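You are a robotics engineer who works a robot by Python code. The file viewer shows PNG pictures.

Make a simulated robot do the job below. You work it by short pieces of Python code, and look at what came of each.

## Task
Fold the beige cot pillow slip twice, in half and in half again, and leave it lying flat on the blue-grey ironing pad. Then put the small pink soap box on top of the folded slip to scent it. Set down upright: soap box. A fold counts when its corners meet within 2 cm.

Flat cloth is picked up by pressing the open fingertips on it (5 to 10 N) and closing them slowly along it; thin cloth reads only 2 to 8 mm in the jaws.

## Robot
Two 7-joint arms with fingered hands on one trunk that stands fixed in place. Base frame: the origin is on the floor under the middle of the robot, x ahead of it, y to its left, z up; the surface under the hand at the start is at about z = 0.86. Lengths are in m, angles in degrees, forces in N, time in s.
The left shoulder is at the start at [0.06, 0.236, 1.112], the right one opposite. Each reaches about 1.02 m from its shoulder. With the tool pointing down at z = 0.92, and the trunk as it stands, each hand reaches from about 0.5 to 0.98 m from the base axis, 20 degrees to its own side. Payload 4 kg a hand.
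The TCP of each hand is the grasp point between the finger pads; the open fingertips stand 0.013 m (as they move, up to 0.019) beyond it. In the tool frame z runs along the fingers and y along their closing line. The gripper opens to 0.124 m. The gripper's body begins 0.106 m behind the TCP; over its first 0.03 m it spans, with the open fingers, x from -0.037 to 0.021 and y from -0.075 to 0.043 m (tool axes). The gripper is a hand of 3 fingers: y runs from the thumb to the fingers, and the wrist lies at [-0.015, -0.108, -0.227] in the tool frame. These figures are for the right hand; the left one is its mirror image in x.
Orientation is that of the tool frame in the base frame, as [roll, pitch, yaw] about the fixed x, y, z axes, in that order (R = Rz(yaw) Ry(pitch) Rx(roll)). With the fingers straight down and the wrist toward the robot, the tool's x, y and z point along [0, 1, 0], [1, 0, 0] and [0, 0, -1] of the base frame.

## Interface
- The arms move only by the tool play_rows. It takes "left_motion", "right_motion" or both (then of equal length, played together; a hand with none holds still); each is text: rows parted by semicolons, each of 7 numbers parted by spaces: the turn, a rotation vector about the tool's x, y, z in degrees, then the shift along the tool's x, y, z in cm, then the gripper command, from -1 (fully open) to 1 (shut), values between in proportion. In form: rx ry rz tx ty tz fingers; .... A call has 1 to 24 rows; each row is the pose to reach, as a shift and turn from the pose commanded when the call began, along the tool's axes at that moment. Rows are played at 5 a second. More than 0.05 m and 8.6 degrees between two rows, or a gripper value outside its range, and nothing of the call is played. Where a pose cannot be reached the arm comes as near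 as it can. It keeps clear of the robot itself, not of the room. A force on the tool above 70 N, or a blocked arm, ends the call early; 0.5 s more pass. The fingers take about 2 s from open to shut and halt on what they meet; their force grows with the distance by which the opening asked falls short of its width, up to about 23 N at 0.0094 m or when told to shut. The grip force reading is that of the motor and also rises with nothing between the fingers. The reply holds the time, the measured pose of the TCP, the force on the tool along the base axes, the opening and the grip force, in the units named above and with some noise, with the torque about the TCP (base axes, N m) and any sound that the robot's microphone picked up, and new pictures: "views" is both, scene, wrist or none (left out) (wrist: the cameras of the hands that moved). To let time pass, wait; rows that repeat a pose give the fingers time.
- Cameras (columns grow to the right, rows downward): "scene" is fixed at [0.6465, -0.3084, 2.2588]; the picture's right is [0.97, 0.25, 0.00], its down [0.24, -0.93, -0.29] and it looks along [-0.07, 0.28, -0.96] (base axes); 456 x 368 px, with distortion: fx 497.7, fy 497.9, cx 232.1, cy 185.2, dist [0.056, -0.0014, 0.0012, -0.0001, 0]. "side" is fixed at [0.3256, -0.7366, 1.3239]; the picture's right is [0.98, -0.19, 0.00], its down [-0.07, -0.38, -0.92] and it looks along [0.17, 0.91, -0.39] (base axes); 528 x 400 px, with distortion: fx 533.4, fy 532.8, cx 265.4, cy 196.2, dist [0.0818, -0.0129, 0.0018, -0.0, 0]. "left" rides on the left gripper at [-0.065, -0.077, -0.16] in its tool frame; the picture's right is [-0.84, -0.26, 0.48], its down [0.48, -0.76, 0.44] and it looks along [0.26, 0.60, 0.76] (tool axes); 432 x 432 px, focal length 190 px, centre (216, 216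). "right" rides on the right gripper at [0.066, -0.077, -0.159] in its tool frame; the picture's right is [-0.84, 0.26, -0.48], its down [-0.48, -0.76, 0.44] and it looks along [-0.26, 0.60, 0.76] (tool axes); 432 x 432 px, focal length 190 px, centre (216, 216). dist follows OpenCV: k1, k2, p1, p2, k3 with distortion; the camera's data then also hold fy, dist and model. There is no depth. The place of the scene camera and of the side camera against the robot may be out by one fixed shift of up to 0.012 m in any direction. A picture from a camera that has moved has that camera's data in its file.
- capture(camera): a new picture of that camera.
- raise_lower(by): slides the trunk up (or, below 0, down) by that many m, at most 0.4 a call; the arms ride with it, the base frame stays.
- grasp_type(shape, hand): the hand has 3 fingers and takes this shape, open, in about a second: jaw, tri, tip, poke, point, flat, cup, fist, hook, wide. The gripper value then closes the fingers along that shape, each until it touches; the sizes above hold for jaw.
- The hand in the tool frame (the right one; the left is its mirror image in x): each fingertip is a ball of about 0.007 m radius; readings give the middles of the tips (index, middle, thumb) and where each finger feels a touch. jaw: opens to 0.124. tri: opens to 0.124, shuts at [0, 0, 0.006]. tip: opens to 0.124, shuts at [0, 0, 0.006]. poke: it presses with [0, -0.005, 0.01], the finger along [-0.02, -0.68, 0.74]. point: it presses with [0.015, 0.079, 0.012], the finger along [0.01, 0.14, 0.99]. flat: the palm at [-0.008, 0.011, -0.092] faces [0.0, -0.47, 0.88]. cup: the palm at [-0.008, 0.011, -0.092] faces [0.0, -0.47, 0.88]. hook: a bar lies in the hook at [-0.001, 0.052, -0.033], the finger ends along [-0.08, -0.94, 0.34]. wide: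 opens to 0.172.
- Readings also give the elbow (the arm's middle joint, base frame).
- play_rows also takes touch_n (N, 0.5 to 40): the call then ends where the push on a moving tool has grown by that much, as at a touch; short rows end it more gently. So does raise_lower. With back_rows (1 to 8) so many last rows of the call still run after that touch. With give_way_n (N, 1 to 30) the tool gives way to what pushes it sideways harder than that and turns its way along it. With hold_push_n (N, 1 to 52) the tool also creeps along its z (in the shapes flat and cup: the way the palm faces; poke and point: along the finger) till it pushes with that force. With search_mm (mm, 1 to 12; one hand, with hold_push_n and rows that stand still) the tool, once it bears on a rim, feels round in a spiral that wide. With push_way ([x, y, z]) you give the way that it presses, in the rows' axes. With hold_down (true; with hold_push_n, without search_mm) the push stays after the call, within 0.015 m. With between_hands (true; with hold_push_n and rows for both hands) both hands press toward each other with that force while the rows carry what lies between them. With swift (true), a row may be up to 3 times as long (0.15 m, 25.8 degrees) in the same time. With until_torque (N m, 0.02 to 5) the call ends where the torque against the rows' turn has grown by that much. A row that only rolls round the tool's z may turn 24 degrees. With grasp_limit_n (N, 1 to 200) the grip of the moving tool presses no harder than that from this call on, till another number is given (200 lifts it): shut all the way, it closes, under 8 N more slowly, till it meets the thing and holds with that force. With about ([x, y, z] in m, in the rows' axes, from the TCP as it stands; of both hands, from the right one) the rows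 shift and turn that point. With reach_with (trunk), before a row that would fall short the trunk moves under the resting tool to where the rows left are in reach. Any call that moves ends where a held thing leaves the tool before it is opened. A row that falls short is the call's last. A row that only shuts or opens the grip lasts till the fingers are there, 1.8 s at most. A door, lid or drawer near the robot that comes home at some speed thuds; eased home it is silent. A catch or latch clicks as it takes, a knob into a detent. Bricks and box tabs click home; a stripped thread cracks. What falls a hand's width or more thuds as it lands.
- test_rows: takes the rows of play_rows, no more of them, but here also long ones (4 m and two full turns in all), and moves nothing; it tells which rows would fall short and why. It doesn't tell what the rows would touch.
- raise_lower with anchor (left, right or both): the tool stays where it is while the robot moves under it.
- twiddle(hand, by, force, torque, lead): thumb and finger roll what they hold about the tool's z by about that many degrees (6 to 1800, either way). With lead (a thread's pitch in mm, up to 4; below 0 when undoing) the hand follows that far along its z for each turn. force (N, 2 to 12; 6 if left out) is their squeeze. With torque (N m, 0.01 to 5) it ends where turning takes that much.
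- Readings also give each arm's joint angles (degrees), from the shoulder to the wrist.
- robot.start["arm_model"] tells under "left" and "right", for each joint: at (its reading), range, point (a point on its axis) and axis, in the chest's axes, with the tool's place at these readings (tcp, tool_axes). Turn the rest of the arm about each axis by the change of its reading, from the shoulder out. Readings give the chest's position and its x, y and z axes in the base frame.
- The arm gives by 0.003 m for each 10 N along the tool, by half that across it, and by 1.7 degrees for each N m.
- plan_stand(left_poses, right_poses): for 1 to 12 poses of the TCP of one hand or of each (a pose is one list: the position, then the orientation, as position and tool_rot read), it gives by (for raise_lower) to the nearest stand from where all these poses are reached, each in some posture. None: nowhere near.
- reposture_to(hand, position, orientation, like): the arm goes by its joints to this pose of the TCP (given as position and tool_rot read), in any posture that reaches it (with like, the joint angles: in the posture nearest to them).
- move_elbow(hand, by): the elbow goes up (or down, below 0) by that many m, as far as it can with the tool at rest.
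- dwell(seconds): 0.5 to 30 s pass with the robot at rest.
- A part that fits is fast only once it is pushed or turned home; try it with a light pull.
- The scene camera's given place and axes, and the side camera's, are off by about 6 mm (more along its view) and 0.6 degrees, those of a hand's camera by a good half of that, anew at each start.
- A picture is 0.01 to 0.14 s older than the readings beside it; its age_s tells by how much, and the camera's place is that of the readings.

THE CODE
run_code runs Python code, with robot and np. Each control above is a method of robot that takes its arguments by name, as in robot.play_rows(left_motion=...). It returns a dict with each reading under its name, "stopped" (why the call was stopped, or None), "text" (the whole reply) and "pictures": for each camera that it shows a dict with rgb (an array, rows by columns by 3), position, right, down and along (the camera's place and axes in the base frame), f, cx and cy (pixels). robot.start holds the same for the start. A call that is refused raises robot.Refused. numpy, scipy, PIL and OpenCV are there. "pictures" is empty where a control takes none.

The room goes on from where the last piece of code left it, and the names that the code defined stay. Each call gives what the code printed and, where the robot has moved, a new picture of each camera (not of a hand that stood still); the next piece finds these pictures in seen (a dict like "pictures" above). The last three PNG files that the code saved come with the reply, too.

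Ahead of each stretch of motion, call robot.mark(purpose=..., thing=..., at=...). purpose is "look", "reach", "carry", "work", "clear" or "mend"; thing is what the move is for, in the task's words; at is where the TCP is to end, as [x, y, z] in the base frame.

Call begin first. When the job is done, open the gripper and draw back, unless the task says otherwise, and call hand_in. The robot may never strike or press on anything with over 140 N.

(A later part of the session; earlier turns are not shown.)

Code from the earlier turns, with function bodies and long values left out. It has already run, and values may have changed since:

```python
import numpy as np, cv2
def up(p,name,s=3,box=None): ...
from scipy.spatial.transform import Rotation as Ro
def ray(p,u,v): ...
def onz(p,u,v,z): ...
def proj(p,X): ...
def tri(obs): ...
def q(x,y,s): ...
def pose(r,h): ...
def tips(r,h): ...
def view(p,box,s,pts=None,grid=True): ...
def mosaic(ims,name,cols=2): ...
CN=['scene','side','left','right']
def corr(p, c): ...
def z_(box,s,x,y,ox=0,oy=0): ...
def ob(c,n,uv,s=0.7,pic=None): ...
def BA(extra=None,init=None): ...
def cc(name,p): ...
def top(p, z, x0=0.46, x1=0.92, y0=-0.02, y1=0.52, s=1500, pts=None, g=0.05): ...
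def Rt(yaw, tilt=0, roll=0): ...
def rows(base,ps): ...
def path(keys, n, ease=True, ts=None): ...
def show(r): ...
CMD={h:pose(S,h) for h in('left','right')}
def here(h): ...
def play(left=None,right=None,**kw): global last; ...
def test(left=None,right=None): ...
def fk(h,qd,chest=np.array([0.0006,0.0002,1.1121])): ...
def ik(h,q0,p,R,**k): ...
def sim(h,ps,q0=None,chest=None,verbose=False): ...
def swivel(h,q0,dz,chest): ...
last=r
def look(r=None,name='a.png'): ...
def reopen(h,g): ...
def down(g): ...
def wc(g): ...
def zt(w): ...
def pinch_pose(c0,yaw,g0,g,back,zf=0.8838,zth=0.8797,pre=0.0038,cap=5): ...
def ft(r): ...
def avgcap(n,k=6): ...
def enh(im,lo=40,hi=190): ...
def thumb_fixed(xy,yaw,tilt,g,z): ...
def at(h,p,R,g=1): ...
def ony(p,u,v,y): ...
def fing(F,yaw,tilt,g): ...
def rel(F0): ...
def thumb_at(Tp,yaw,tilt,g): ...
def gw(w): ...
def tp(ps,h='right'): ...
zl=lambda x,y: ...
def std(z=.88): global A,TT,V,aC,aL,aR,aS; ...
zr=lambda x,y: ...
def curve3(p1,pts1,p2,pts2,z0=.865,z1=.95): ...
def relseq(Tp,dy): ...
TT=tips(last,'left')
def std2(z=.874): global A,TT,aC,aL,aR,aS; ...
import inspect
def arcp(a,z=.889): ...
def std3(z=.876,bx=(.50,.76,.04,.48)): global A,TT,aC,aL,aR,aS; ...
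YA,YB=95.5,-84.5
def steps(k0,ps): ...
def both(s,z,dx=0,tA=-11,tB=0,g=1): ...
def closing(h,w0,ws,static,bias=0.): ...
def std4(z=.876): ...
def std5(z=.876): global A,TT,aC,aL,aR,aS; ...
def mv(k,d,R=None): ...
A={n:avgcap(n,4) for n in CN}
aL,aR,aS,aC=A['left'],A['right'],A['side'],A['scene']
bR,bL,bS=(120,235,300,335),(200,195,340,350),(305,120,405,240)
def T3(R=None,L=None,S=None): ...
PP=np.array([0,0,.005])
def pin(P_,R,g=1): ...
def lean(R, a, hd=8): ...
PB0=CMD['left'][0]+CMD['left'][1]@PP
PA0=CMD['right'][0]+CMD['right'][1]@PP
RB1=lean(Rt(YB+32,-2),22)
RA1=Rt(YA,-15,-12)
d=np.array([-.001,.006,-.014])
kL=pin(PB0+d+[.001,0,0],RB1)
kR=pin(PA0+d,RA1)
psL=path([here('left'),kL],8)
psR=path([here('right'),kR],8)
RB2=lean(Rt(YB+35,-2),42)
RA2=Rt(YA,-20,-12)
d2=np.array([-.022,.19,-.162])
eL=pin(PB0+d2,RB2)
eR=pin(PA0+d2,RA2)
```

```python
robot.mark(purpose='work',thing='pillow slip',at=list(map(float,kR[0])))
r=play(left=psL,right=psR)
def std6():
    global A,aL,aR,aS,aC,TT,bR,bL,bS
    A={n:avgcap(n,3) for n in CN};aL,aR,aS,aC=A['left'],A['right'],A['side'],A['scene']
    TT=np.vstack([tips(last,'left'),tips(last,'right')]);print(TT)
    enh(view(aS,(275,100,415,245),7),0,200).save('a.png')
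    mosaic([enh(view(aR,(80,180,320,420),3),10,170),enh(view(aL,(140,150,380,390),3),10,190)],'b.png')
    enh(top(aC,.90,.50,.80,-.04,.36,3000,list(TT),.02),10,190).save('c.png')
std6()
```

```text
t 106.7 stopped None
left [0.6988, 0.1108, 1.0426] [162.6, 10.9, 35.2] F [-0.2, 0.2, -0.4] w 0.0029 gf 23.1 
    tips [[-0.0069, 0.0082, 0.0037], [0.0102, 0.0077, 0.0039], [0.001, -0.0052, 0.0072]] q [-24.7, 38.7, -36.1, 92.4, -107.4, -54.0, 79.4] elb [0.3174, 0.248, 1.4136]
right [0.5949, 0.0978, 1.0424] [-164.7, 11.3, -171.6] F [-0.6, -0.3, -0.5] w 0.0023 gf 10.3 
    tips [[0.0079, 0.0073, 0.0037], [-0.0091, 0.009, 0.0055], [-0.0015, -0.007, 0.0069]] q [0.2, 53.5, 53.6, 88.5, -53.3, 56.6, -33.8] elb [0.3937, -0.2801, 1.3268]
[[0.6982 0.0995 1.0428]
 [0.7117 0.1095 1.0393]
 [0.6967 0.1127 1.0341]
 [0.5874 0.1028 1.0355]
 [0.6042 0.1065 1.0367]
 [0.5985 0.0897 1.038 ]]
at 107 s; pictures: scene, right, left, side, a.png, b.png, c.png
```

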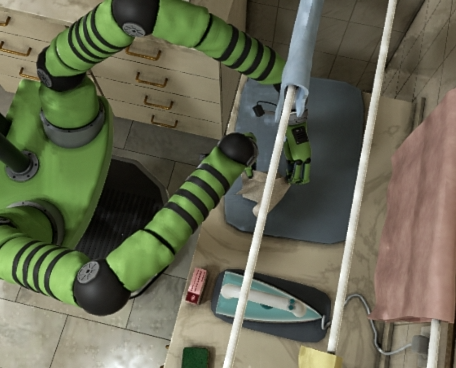

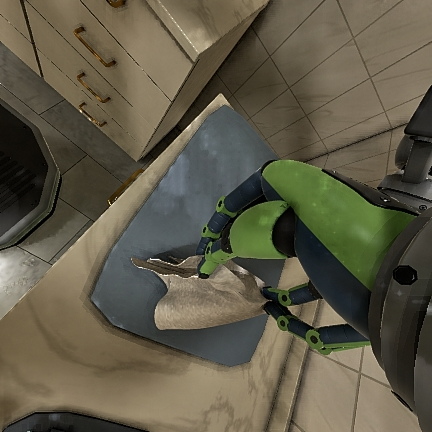

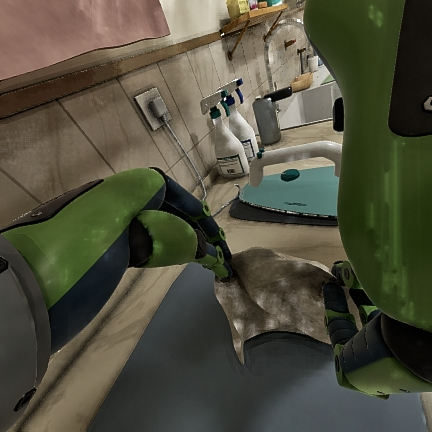

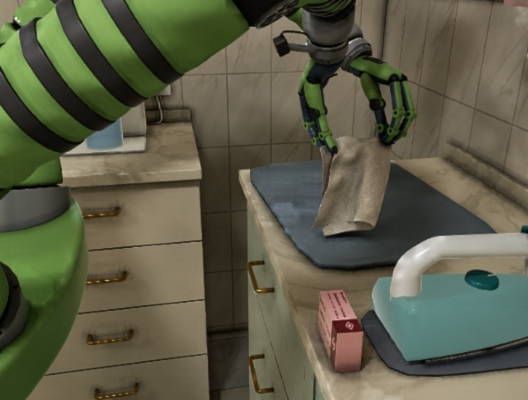

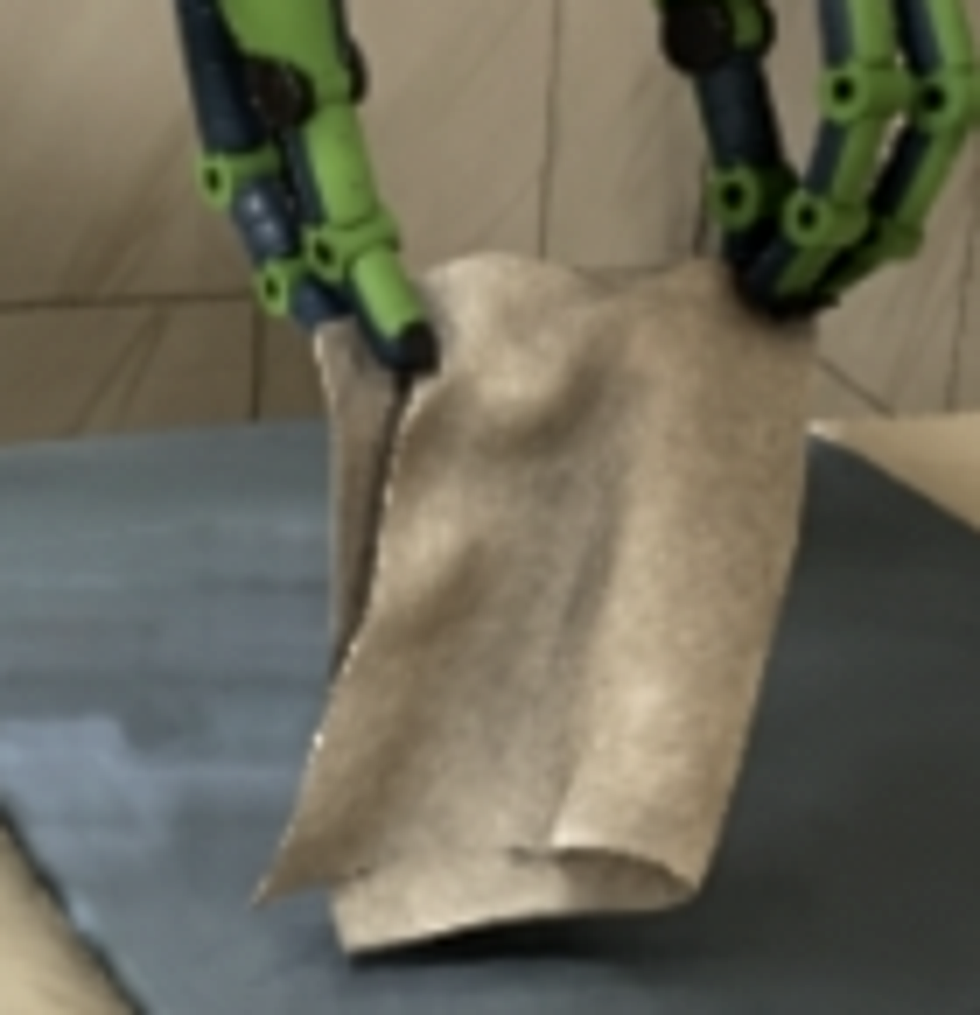

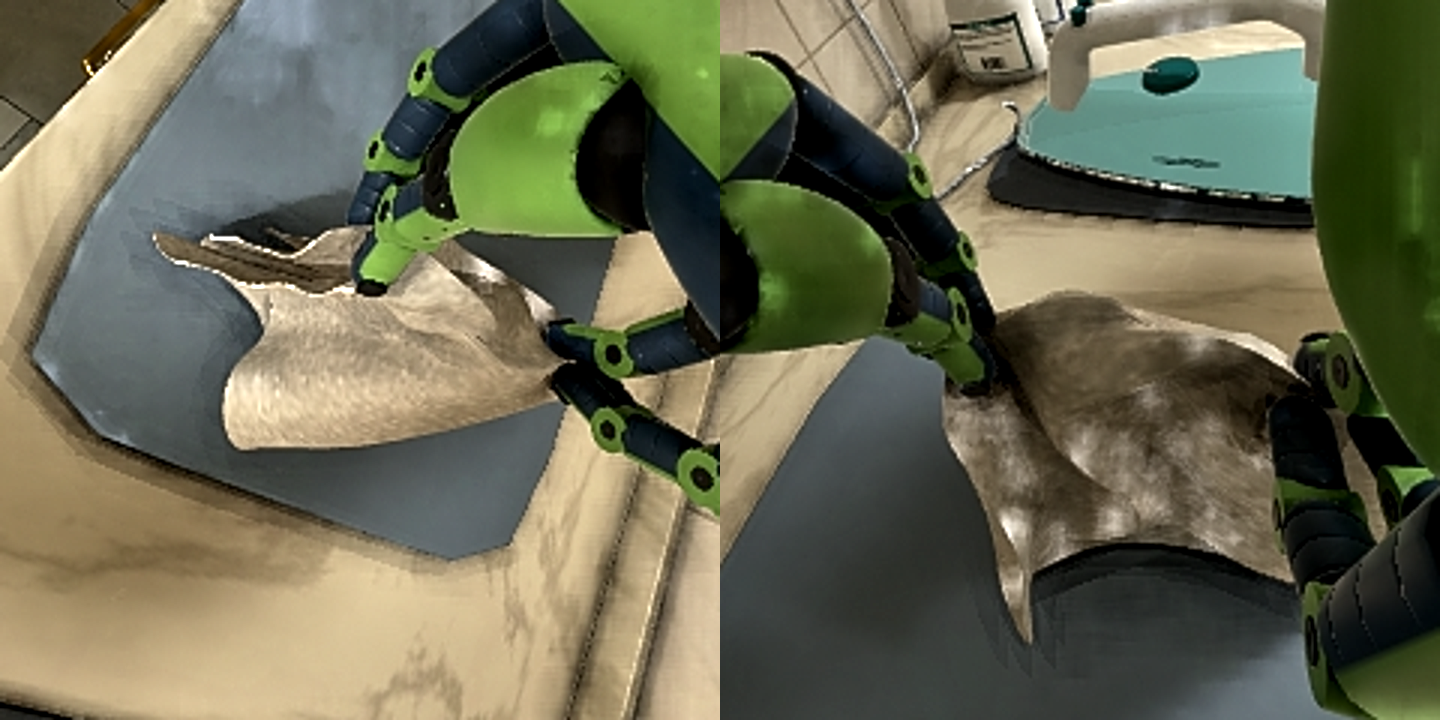

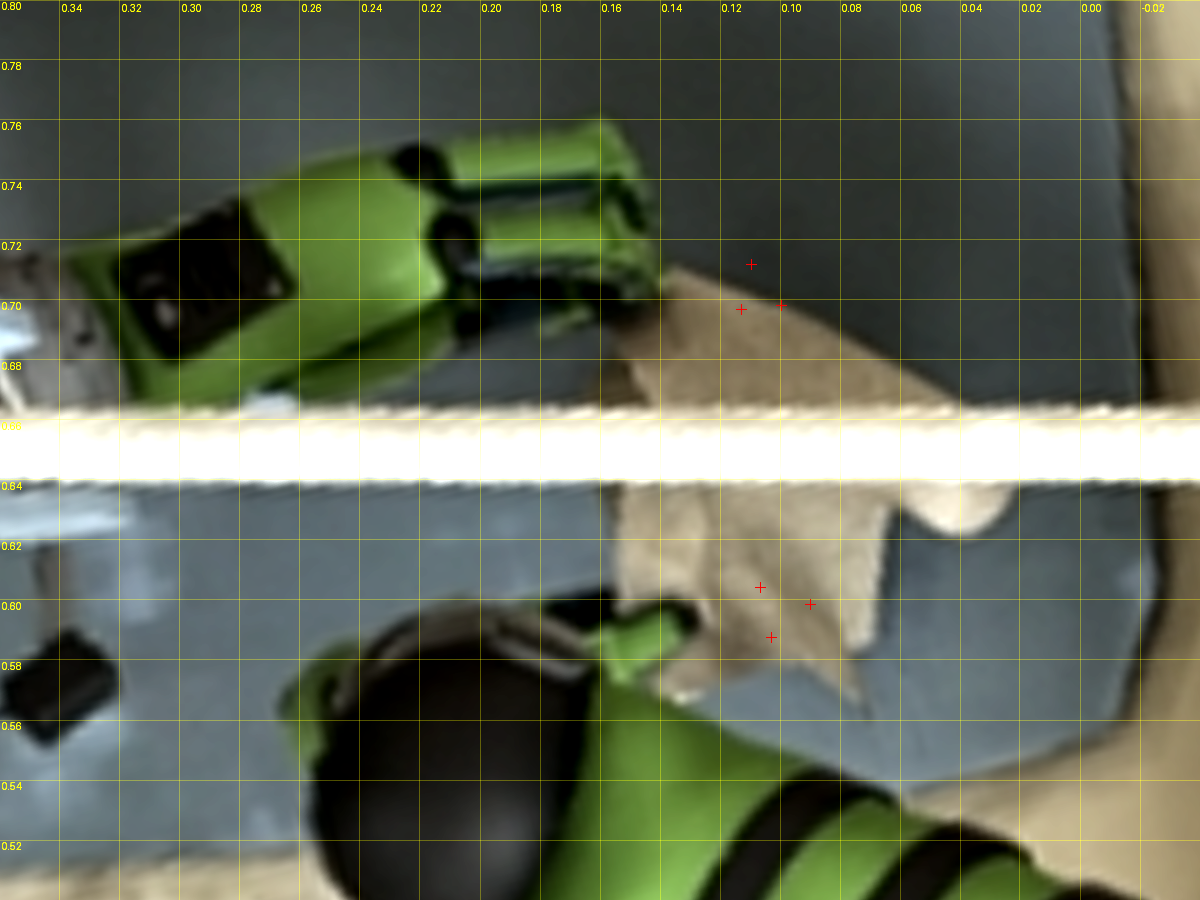

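```python
PB=pose(last,'left')[0]+pose(last,'left')[1]@PP;PA=pose(last,'right')[0]+pose(last,'right')[1]@PP
def on_sphere(p,u,v,c,rad):
    o,d=ray(p,u,v);b=d@(o-c);disc=b*b-((o-c)@(o-c)-rad*rad)
    return o+d*(-b+np.sqrt(max(disc,0)))
bl=(140,150,380,390);br=(80,180,320,420);bs=(275,100,415,245)
print('LC',[on_sphere(aL,*z_(bl,3,1030,645,720),PB,rr).round(3) for rr in(.15,.158,.17)])
for uv in((1035,572),(1150,543),(1290,580)):
    print(uv,[np.round(onz(aL,*z_(bl,3,*uv,720),z),3) for z in(.88,.895,.91)])
print('FR',tri([(aR,*z_(br,3,153,235)),(aS,*z_(bs,7,255,905))]))
print('NR',tri([(aR,*z_(br,3,201,243)),(aS,*z_(bs,7,345,953))]))
print('tube',tri([(aR,*z_(br,3,238,448)),(aS,*z_(bs,7,620,850))]),tri([(aR,*z_(br,3,228,380)),(aS,*z_(bs,7,550,845))]))
print('tip3',[np.round(onz(aR,*z_(br,3,265,228),z),3) for z in(.88,.89,.90)])
enh(view(aR,(120,235,260,305),9),5,150).save('a.png')
enh(view(aL,(200,230,350,375),7),5,140).save('b.png')
```

```text
LC [array([0.697, 0.163, 0.898]), array([0.7  , 0.163, 0.889]), array([0.704, 0.162, 0.876])]
(1035, 572) [array([0.712, 0.135, 0.88 ]), array([0.706, 0.137, 0.895]), array([0.7 , 0.14, 0.91])]
(1150, 543) [array([0.665, 0.103, 0.88 ]), array([0.662, 0.107, 0.895]), array([0.659, 0.111, 0.91 ])]
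(1290, 580) [array([0.61 , 0.096, 0.88 ]), array([0.61 , 0.101, 0.895]), array([0.609, 0.105, 0.91 ])]
FR (array([0.5579, 0.0657, 0.8988]), [0.0004, 0.0004])
NR (array([0.585 , 0.0765, 0.8773]), [0.0006, 0.0006])
tube (array([0.6343, 0.0115, 0.9348]), [0.0032, 0.0032]) (array([0.6207, 0.0308, 0.9263]), [0.0007, 0.0007])
tip3 [array([0.609, 0.102, 0.88 ]), array([0.605, 0.1  , 0.89 ]), array([0.602, 0.099, 0.9  ])]
at 107 s; pictures: a.png, b.png
```

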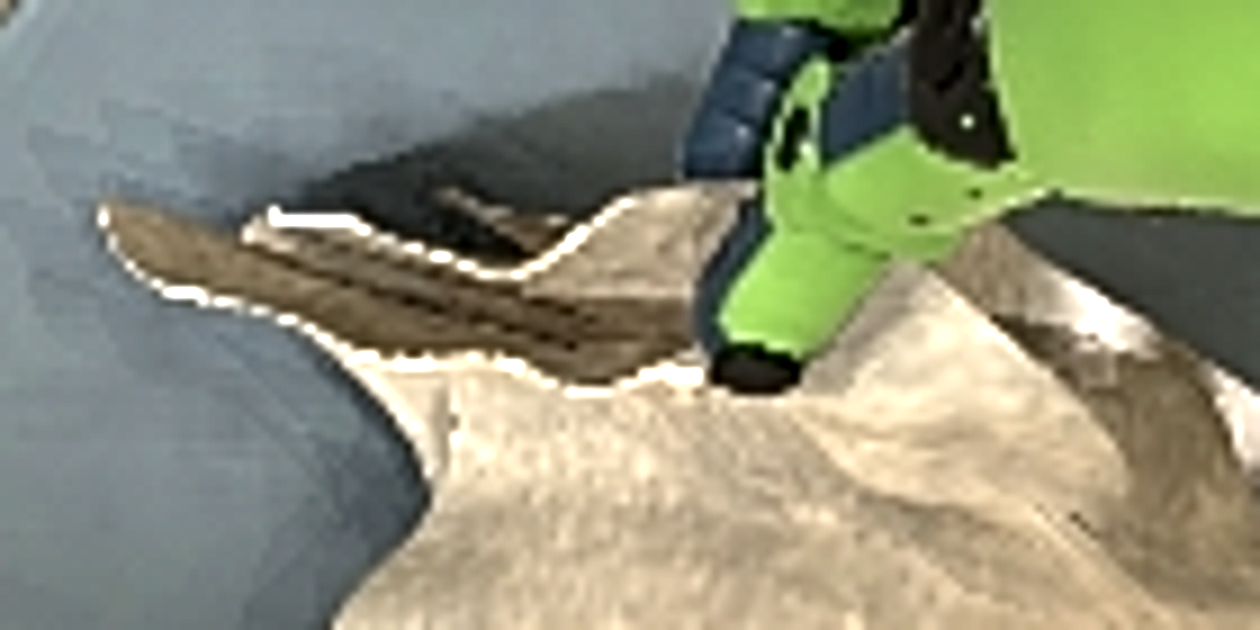

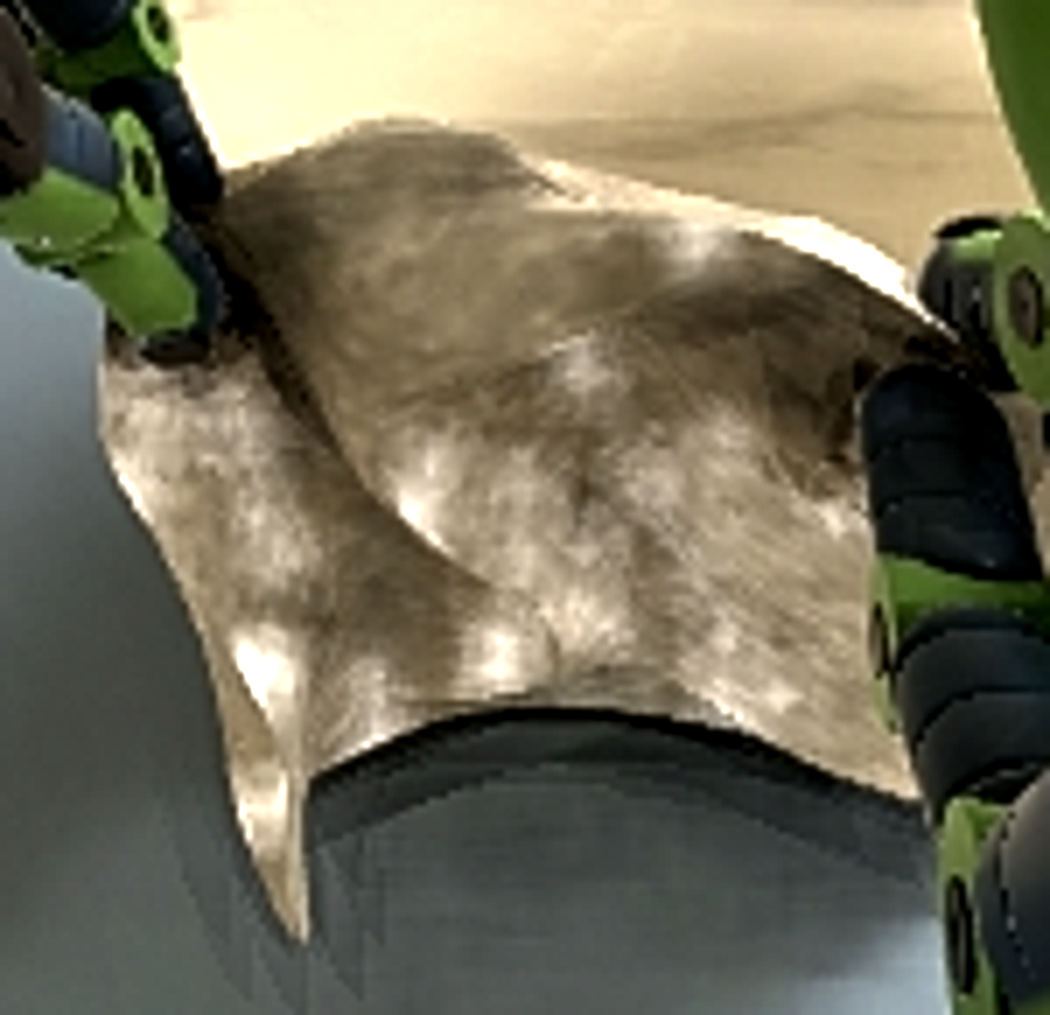

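```python
PB1=CMD['left'][0]+CMD['left'][1]@PP;PA1=CMD['right'][0]+CMD['right'][1]@PP
print(PA1,PB1)
def st(dx,dy,h,yw,ln,tA):
    z=.872+h
    return pin([PB1[0]+dx,PB1[1]+dy,z],lean(Rt(YB+yw,-2),ln)),pin([PA1[0]+dx,PA1[1]+dy,z+.002],Rt(YA,tA,-11))
K=[(here('left'),here('right')),st(.018,.004,.165,23,25,-16),st(.012,.035,.152,21,28,-17),st(0,.085,.143,21,32,-18),st(-.010,.13,.122,21,35,-19),st(-.017,.17,.088,21,38,-20),st(-.022,.205,.05,21,41,-20),st(-.026,.232,.021,21,43,-20)]
test(left=[k[0] for k in K[1:]],right=[k[1] for k in K[1:]])
psL=path([k[0] for k in K[:4]],12);psR=path([k[1] for k in K[:4]],12)
print(steps(here('left'),psL))
o=sim('right',path([k[1] for k in K],30));print(np.round(o[-1][0]),o[-1][1].round(2),o[-1][2].round(2))
o=sim('left',path([k[0] for k in K],30));print(np.round(o[-1][0]),o[-1][1].round(2),o[-1][2].round(2))
```

```text
[0.5961 0.0959 1.0385] [0.6993 0.1093 1.0385]
every row is in reach
left fingertips at the last pose, as now bent (base frame): [[0.67, 0.334, 0.899], [0.686, 0.34, 0.895], [0.672, 0.343, 0.887]]
right fingertips at the last pose, as now bent (base frame): [[0.561, 0.333, 0.891], [0.578, 0.338, 0.892], [0.572, 0.321, 0.894]]
(np.float64(0.0133), np.float64(3.8))
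[-29.  83.  43.  53. -61.  59. -29.] [ 0.39 -0.04  1.2 ] [0.54 0.3  1.15]
[  16.   58.  -29.   73. -102.  -92.   53.] [0.4  0.41 1.25] [0.62 0.57 1.  ]
at 107 s; pictures: scene, side
```

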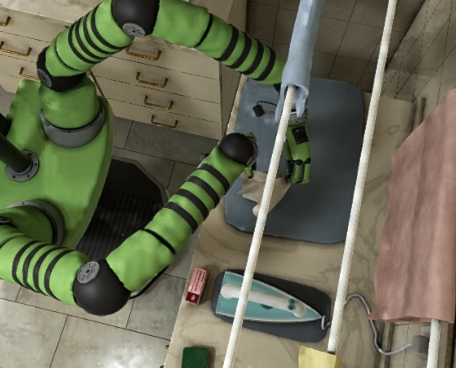

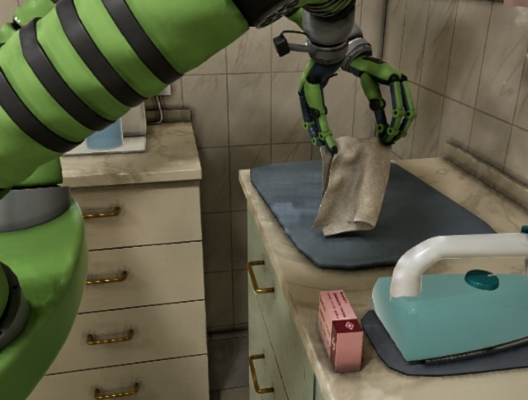

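```python
robot.mark(purpose='work',thing='pillow slip',at=list(map(float,K[-1][1][0])))
r=play(left=psL,right=psR)
std6()
```

```text
t 110.5 stopped None
left [0.6995, 0.1968, 1.0178] [151.4, 9.4, 23.7] F [0.1, 0.5, -0.6] w 0.0027 gf 23.0 
    tips [[-0.0069, 0.0082, 0.0037], [0.0102, 0.0077, 0.0039], [0.001, -0.0052, 0.0072]] q [-7.8, 42.5, -31.6, 86.3, -105.6, -72.9, 63.7] elb [0.3504, 0.3107, 1.3706]
right [0.5961, 0.1842, 1.0213] [-161.6, 10.2, -170.9] F [-0.2, -0.3, -0.7] w 0.0023 gf 10.4 
    tips [[0.0079, 0.0073, 0.0037], [-0.0091, 0.009, 0.0055], [-0.0015, -0.007, 0.0069]] q [-12.4, 62.5, 49.3, 75.6, -55.8, 61.0, -31.1] elb [0.4086, -0.1906, 1.2983]
[[0.697  0.1859 1.0196]
 [0.7122 0.193  1.0164]
 [0.6986 0.1976 1.0089]
 [0.5885 0.1888 1.0142]
 [0.6053 0.1926 1.015 ]
 [0.5997 0.1758 1.0173]]
at 111 s; pictures: scene, right, left, side, a.png, b.png, c.png
```

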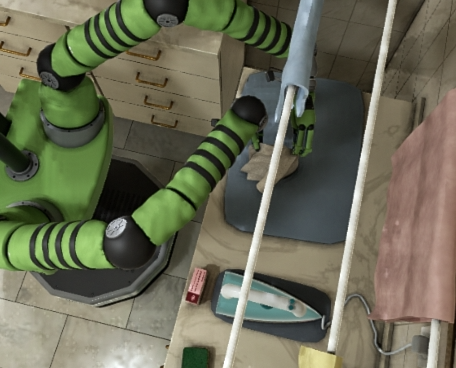

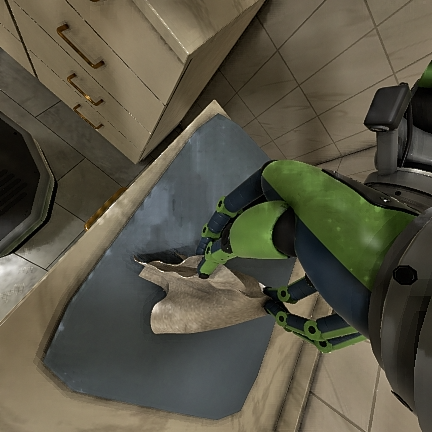

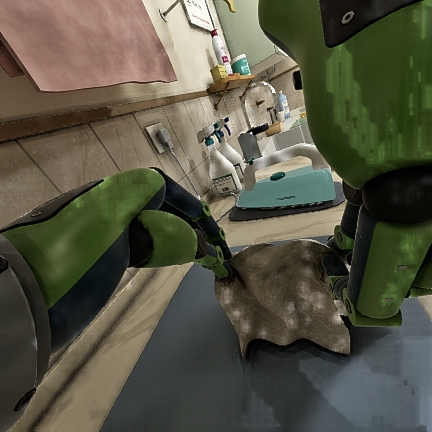

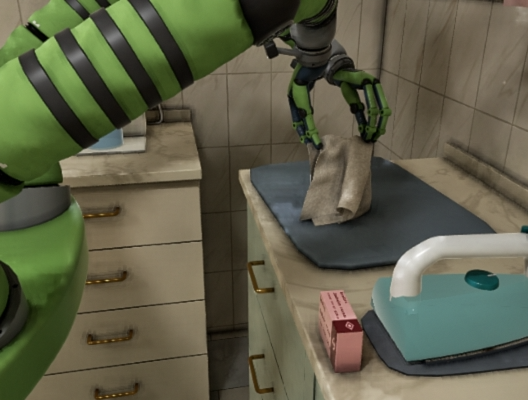

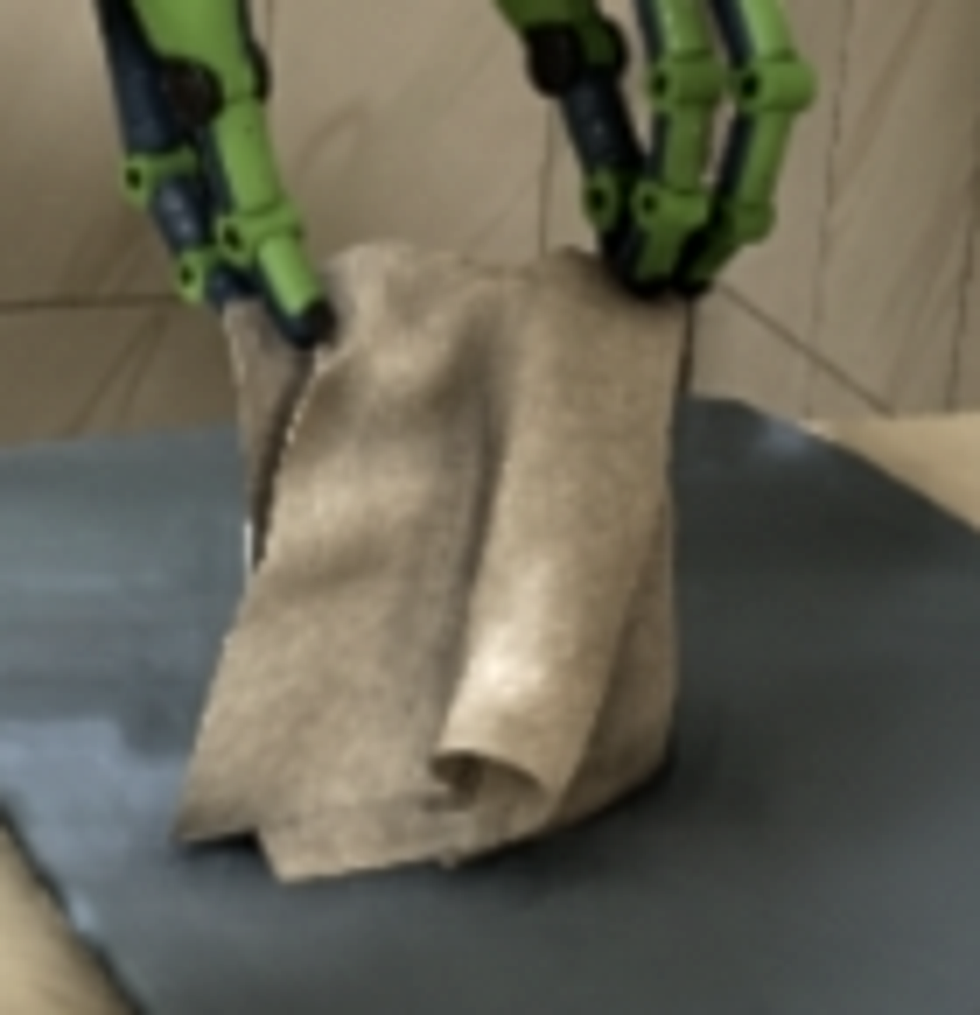

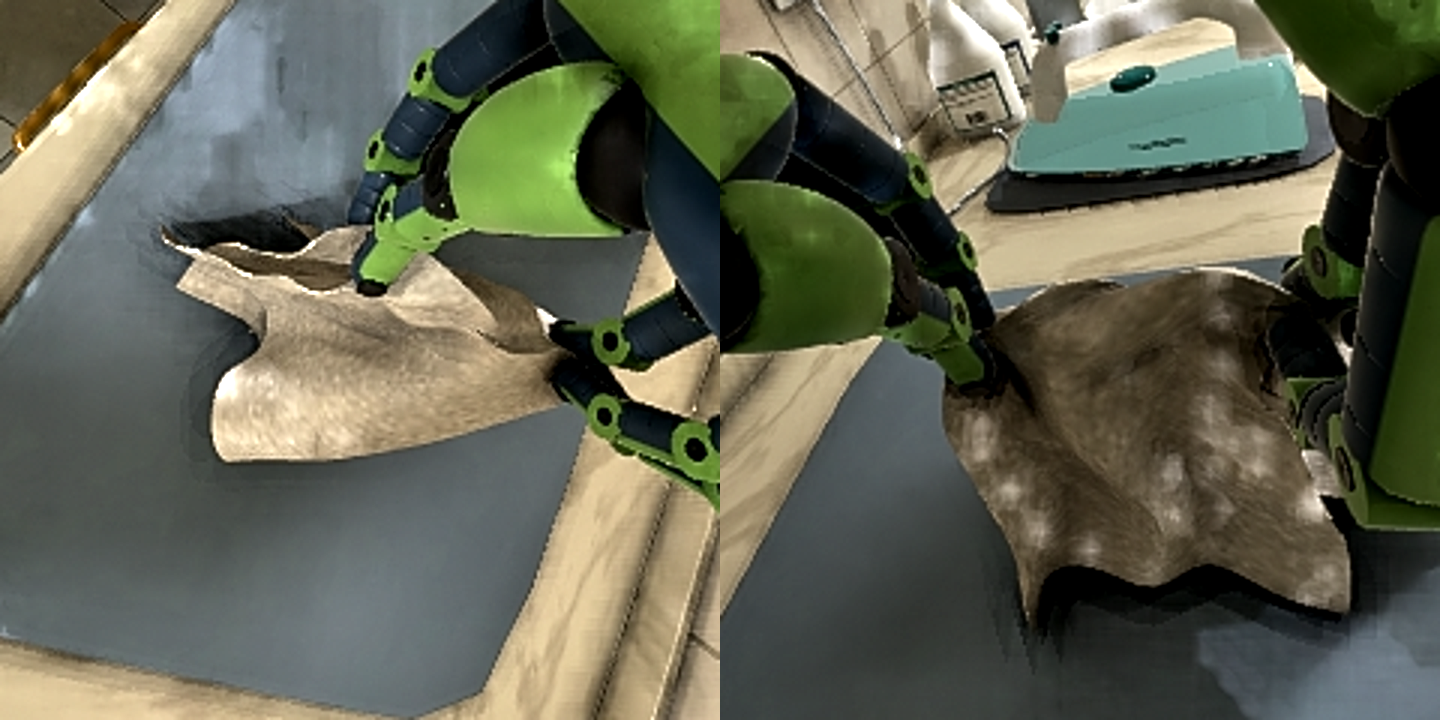

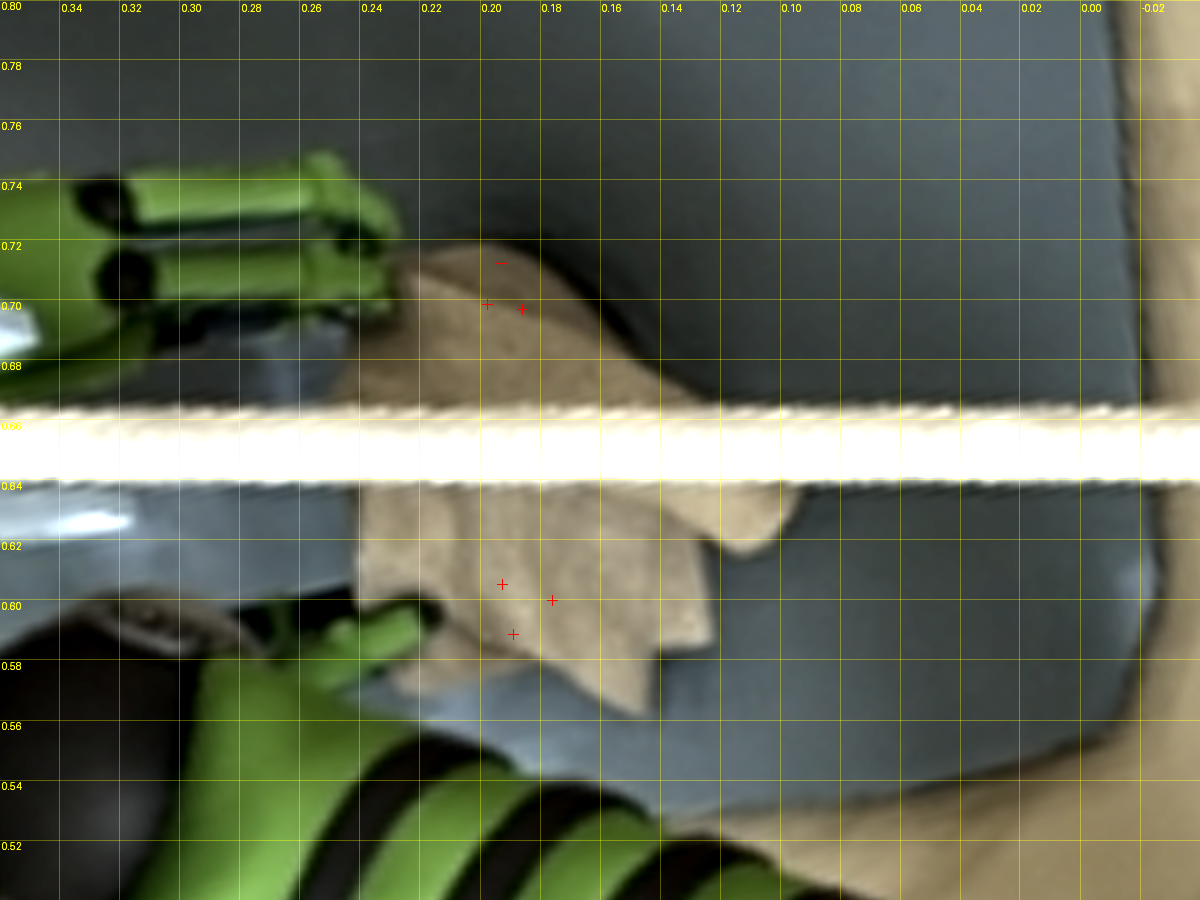

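```python
PB=pose(last,'left')[0]+pose(last,'left')[1]@PP;PA=pose(last,'right')[0]+pose(last,'right')[1]@PP
print(PA,PB)
FL=tri([(aR,*z_(br,3,278,208)),(aL,*z_(bl,3,1347,612,720))]);print('FL',FL,np.linalg.norm(FL[0]-PA))
for uv in((1032,630),(1050,572),(1100,570),(1150,587),(1210,565),(1270,595),(1347,612)):
    print(uv,[np.round(onz(aL,*z_(bl,3,*uv,720),z),3) for z in(.873,.88,.89)])
print('LC',[on_sphere(aL,*z_(bl,3,1032,630,720),PB,rr).round(3) for rr in(.14,.15,.158)])
FR=tri([(aR,*z_(br,3,162,233)),(aS,*z_(bs,7,175,840))]);print('FR',FR,np.linalg.norm(FR[0]-PA))
NR=tri([(aR,*z_(br,3,177,287)),(aS,*z_(bs,7,278,882))]);print('NR',NR,np.linalg.norm(NR[0]-PA))
print('small tip',onz(aS,*z_(bs,7,447,866),.874))
enh(view(aR,(120,235,260,305),9),5,150).save('a.png')
enh(view(aL,(200,230,365,375),7),5,140).save('b.png')
enh(view(aS,(290,170,380,235),12),0,170).save('c.png')
```

```text
[0.5972 0.1828 1.0166] [0.6998 0.1943 1.0135]
FL (array([0.6049, 0.1902, 0.8744]), [0.0022, 0.0022]) 0.14266340675754693
(1032, 630) [array([0.72 , 0.22 , 0.873]), array([0.716, 0.223, 0.88 ]), array([0.712, 0.226, 0.89 ])]
(1050, 572) [array([0.718, 0.197, 0.873]), array([0.714, 0.2  , 0.88 ]), array([0.71 , 0.204, 0.89 ])]
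(1100, 570) [array([0.696, 0.192, 0.873]), array([0.693, 0.195, 0.88 ]), array([0.689, 0.199, 0.89 ])]
(1150, 587) [array([0.674, 0.194, 0.873]), array([0.672, 0.197, 0.88 ]), array([0.669, 0.202, 0.89 ])]
(1210, 565) [array([0.652, 0.181, 0.873]), array([0.651, 0.185, 0.88 ]), array([0.649, 0.189, 0.89 ])]
(1270, 595) [array([0.631, 0.188, 0.873]), array([0.63 , 0.191, 0.88 ]), array([0.629, 0.196, 0.89 ])]
(1347, 612) [array([0.607, 0.188, 0.873]), array([0.607, 0.192, 0.88 ]), array([0.606, 0.196, 0.89 ])]
LC [array([0.717, 0.222, 0.877]), array([0.722, 0.219, 0.867]), array([0.726, 0.216, 0.859])]
FR (array([0.5598, 0.148 , 0.8781]), [0.0011, 0.0011]) 0.14767243192661453
NR (array([0.584 , 0.131 , 0.8715]), [0.0008, 0.0008]) 0.15471720859787305
small tip [0.629  0.1268 0.874 ]
at 111 s; pictures: a.png, b.png, c.png
```

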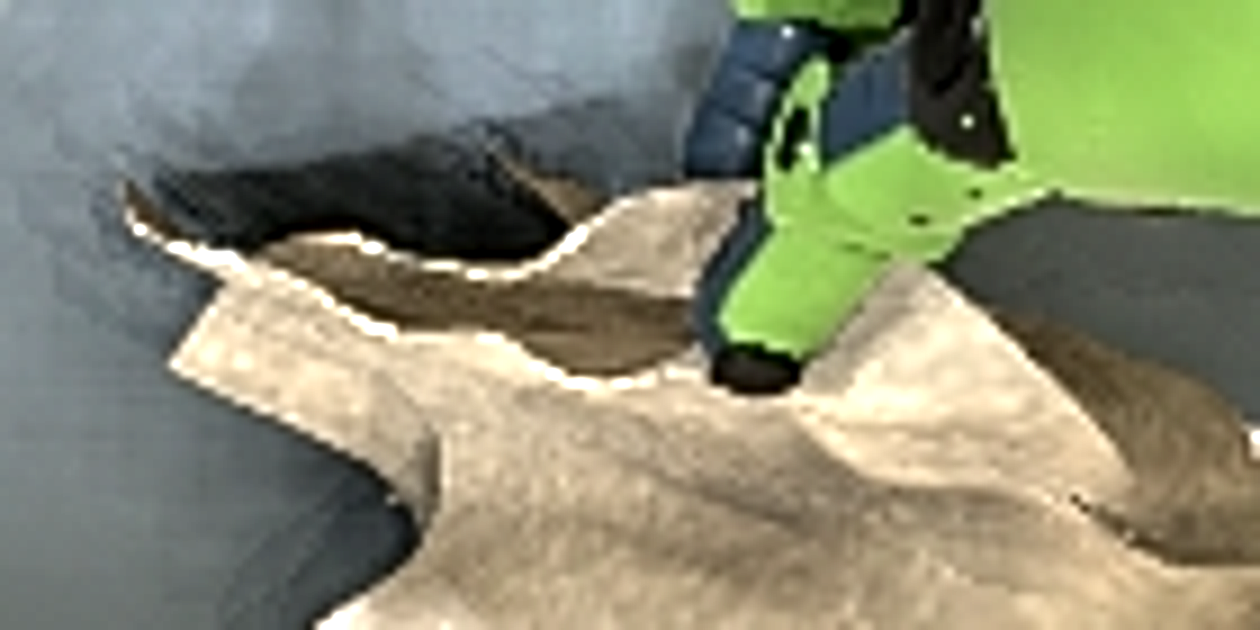

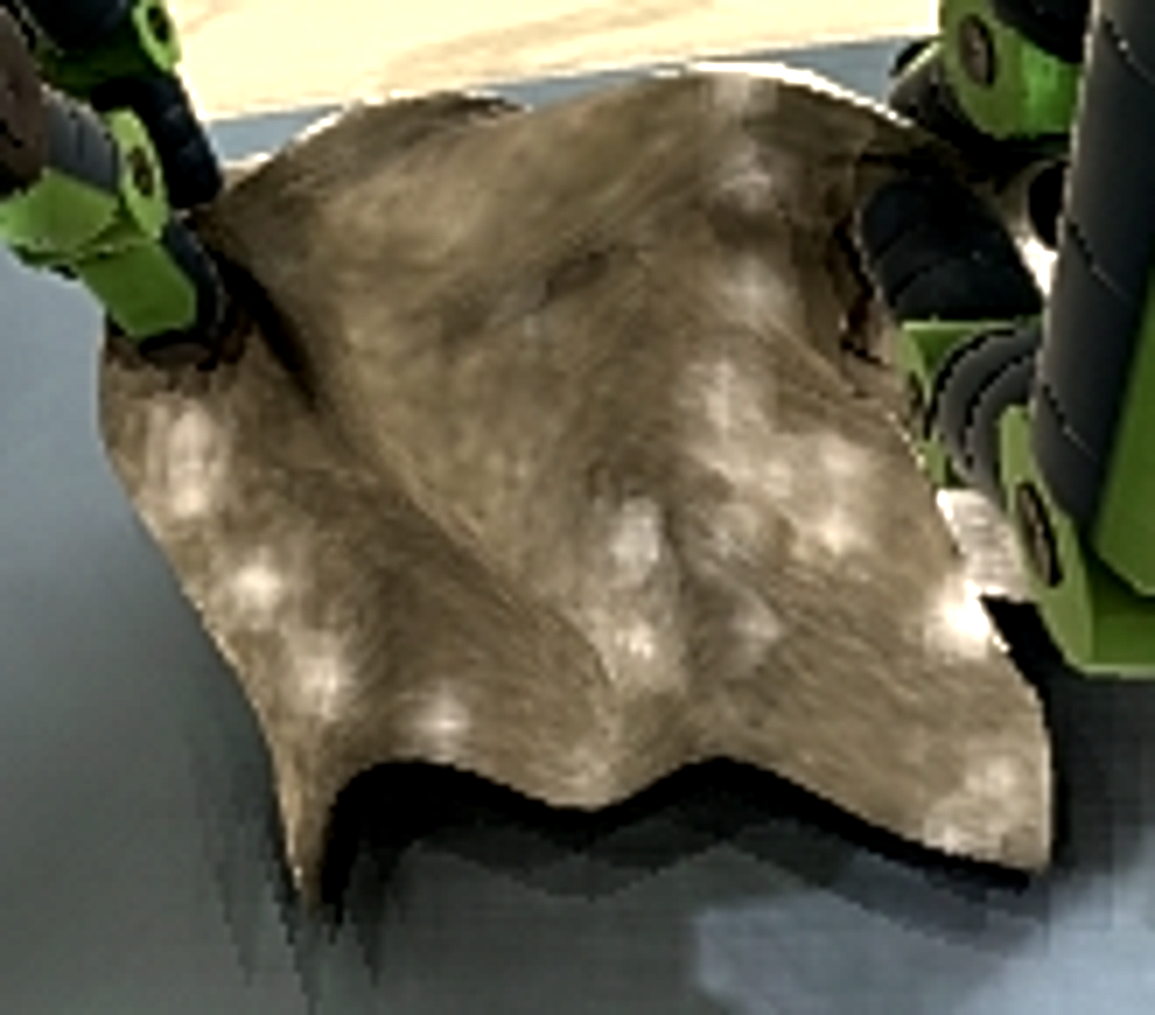

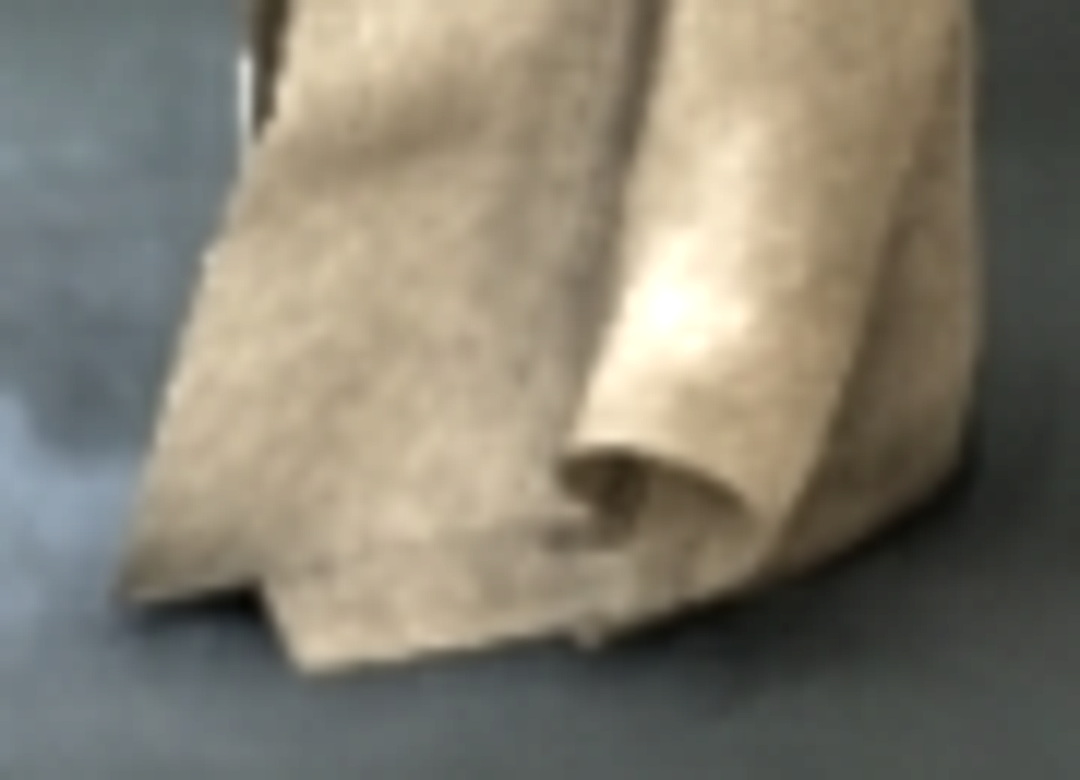

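```python
K=[(here('left'),here('right')),st(-.004,.12,.135,21,36,-19),st(-.009,.155,.127,21,39,-20),st(-.014,.19,.108,21,41,-20),st(-.018,.22,.08,21,42,-20),st(-.022,.247,.05,21,43,-20),st(-.025,.27,.021,21,43,-20)]
test(left=[k[0] for k in K[1:]],right=[k[1] for k in K[1:]])
psL=path([k[0] for k in K[:4]],12);psR=path([k[1] for k in K[:4]],12)
robot.mark(purpose='work',thing='pillow slip',at=list(map(float,K[-1][1][0])))
r=play(left=psL,right=psR)
std6()
enh(top(aC,.88,.50,.80,.08,.48,3000,list(TT),.02),10,190).save('c.png')
```

```text
every row is in reach
left fingertips at the last pose, as now bent (base frame): [[0.671, 0.372, 0.899], [0.687, 0.378, 0.895], [0.674, 0.381, 0.887]]
right fingertips at the last pose, as now bent (base frame): [[0.562, 0.371, 0.891], [0.579, 0.376, 0.892], [0.573, 0.359, 0.894]]
t 113.9 stopped None
left [0.6844, 0.303, 0.9838] [142.6, 12.1, 21.9] F [-0.3, -0.1, -0.2] w 0.0027 gf 23.8 
    tips [[-0.0069, 0.0082, 0.0037], [0.0102, 0.0077, 0.0039], [0.001, -0.0052, 0.0072]] q [7.6, 47.7, -29.6, 79.4, -103.8, -87.7, 58.7] elb [0.3724, 0.3764, 1.3162]
right [0.5824, 0.2877, 0.9848] [-159.3, 10.2, -170.6] F [0.0, -0.4, 0.0] w 0.0023 gf 10.2 
    tips [[0.0079, 0.0073, 0.0037], [-0.0091, 0.009, 0.0055], [-0.0015, -0.007, 0.0069]] q [-26.3, 73.9, 45.7, 58.2, -57.6, 64.3, -30.2] elb [0.3959, -0.0789, 1.2552]
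[[0.6818 0.2925 0.9872]
 [0.6971 0.299  0.9832]
 [0.6837 0.3024 0.9749]
 [0.5749 0.2921 0.9775]
 [0.5916 0.2958 0.9782]
 [0.586  0.2792 0.9811]]
at 114 s; pictures: scene, right, left, side, a.png, b.png, c.png
```

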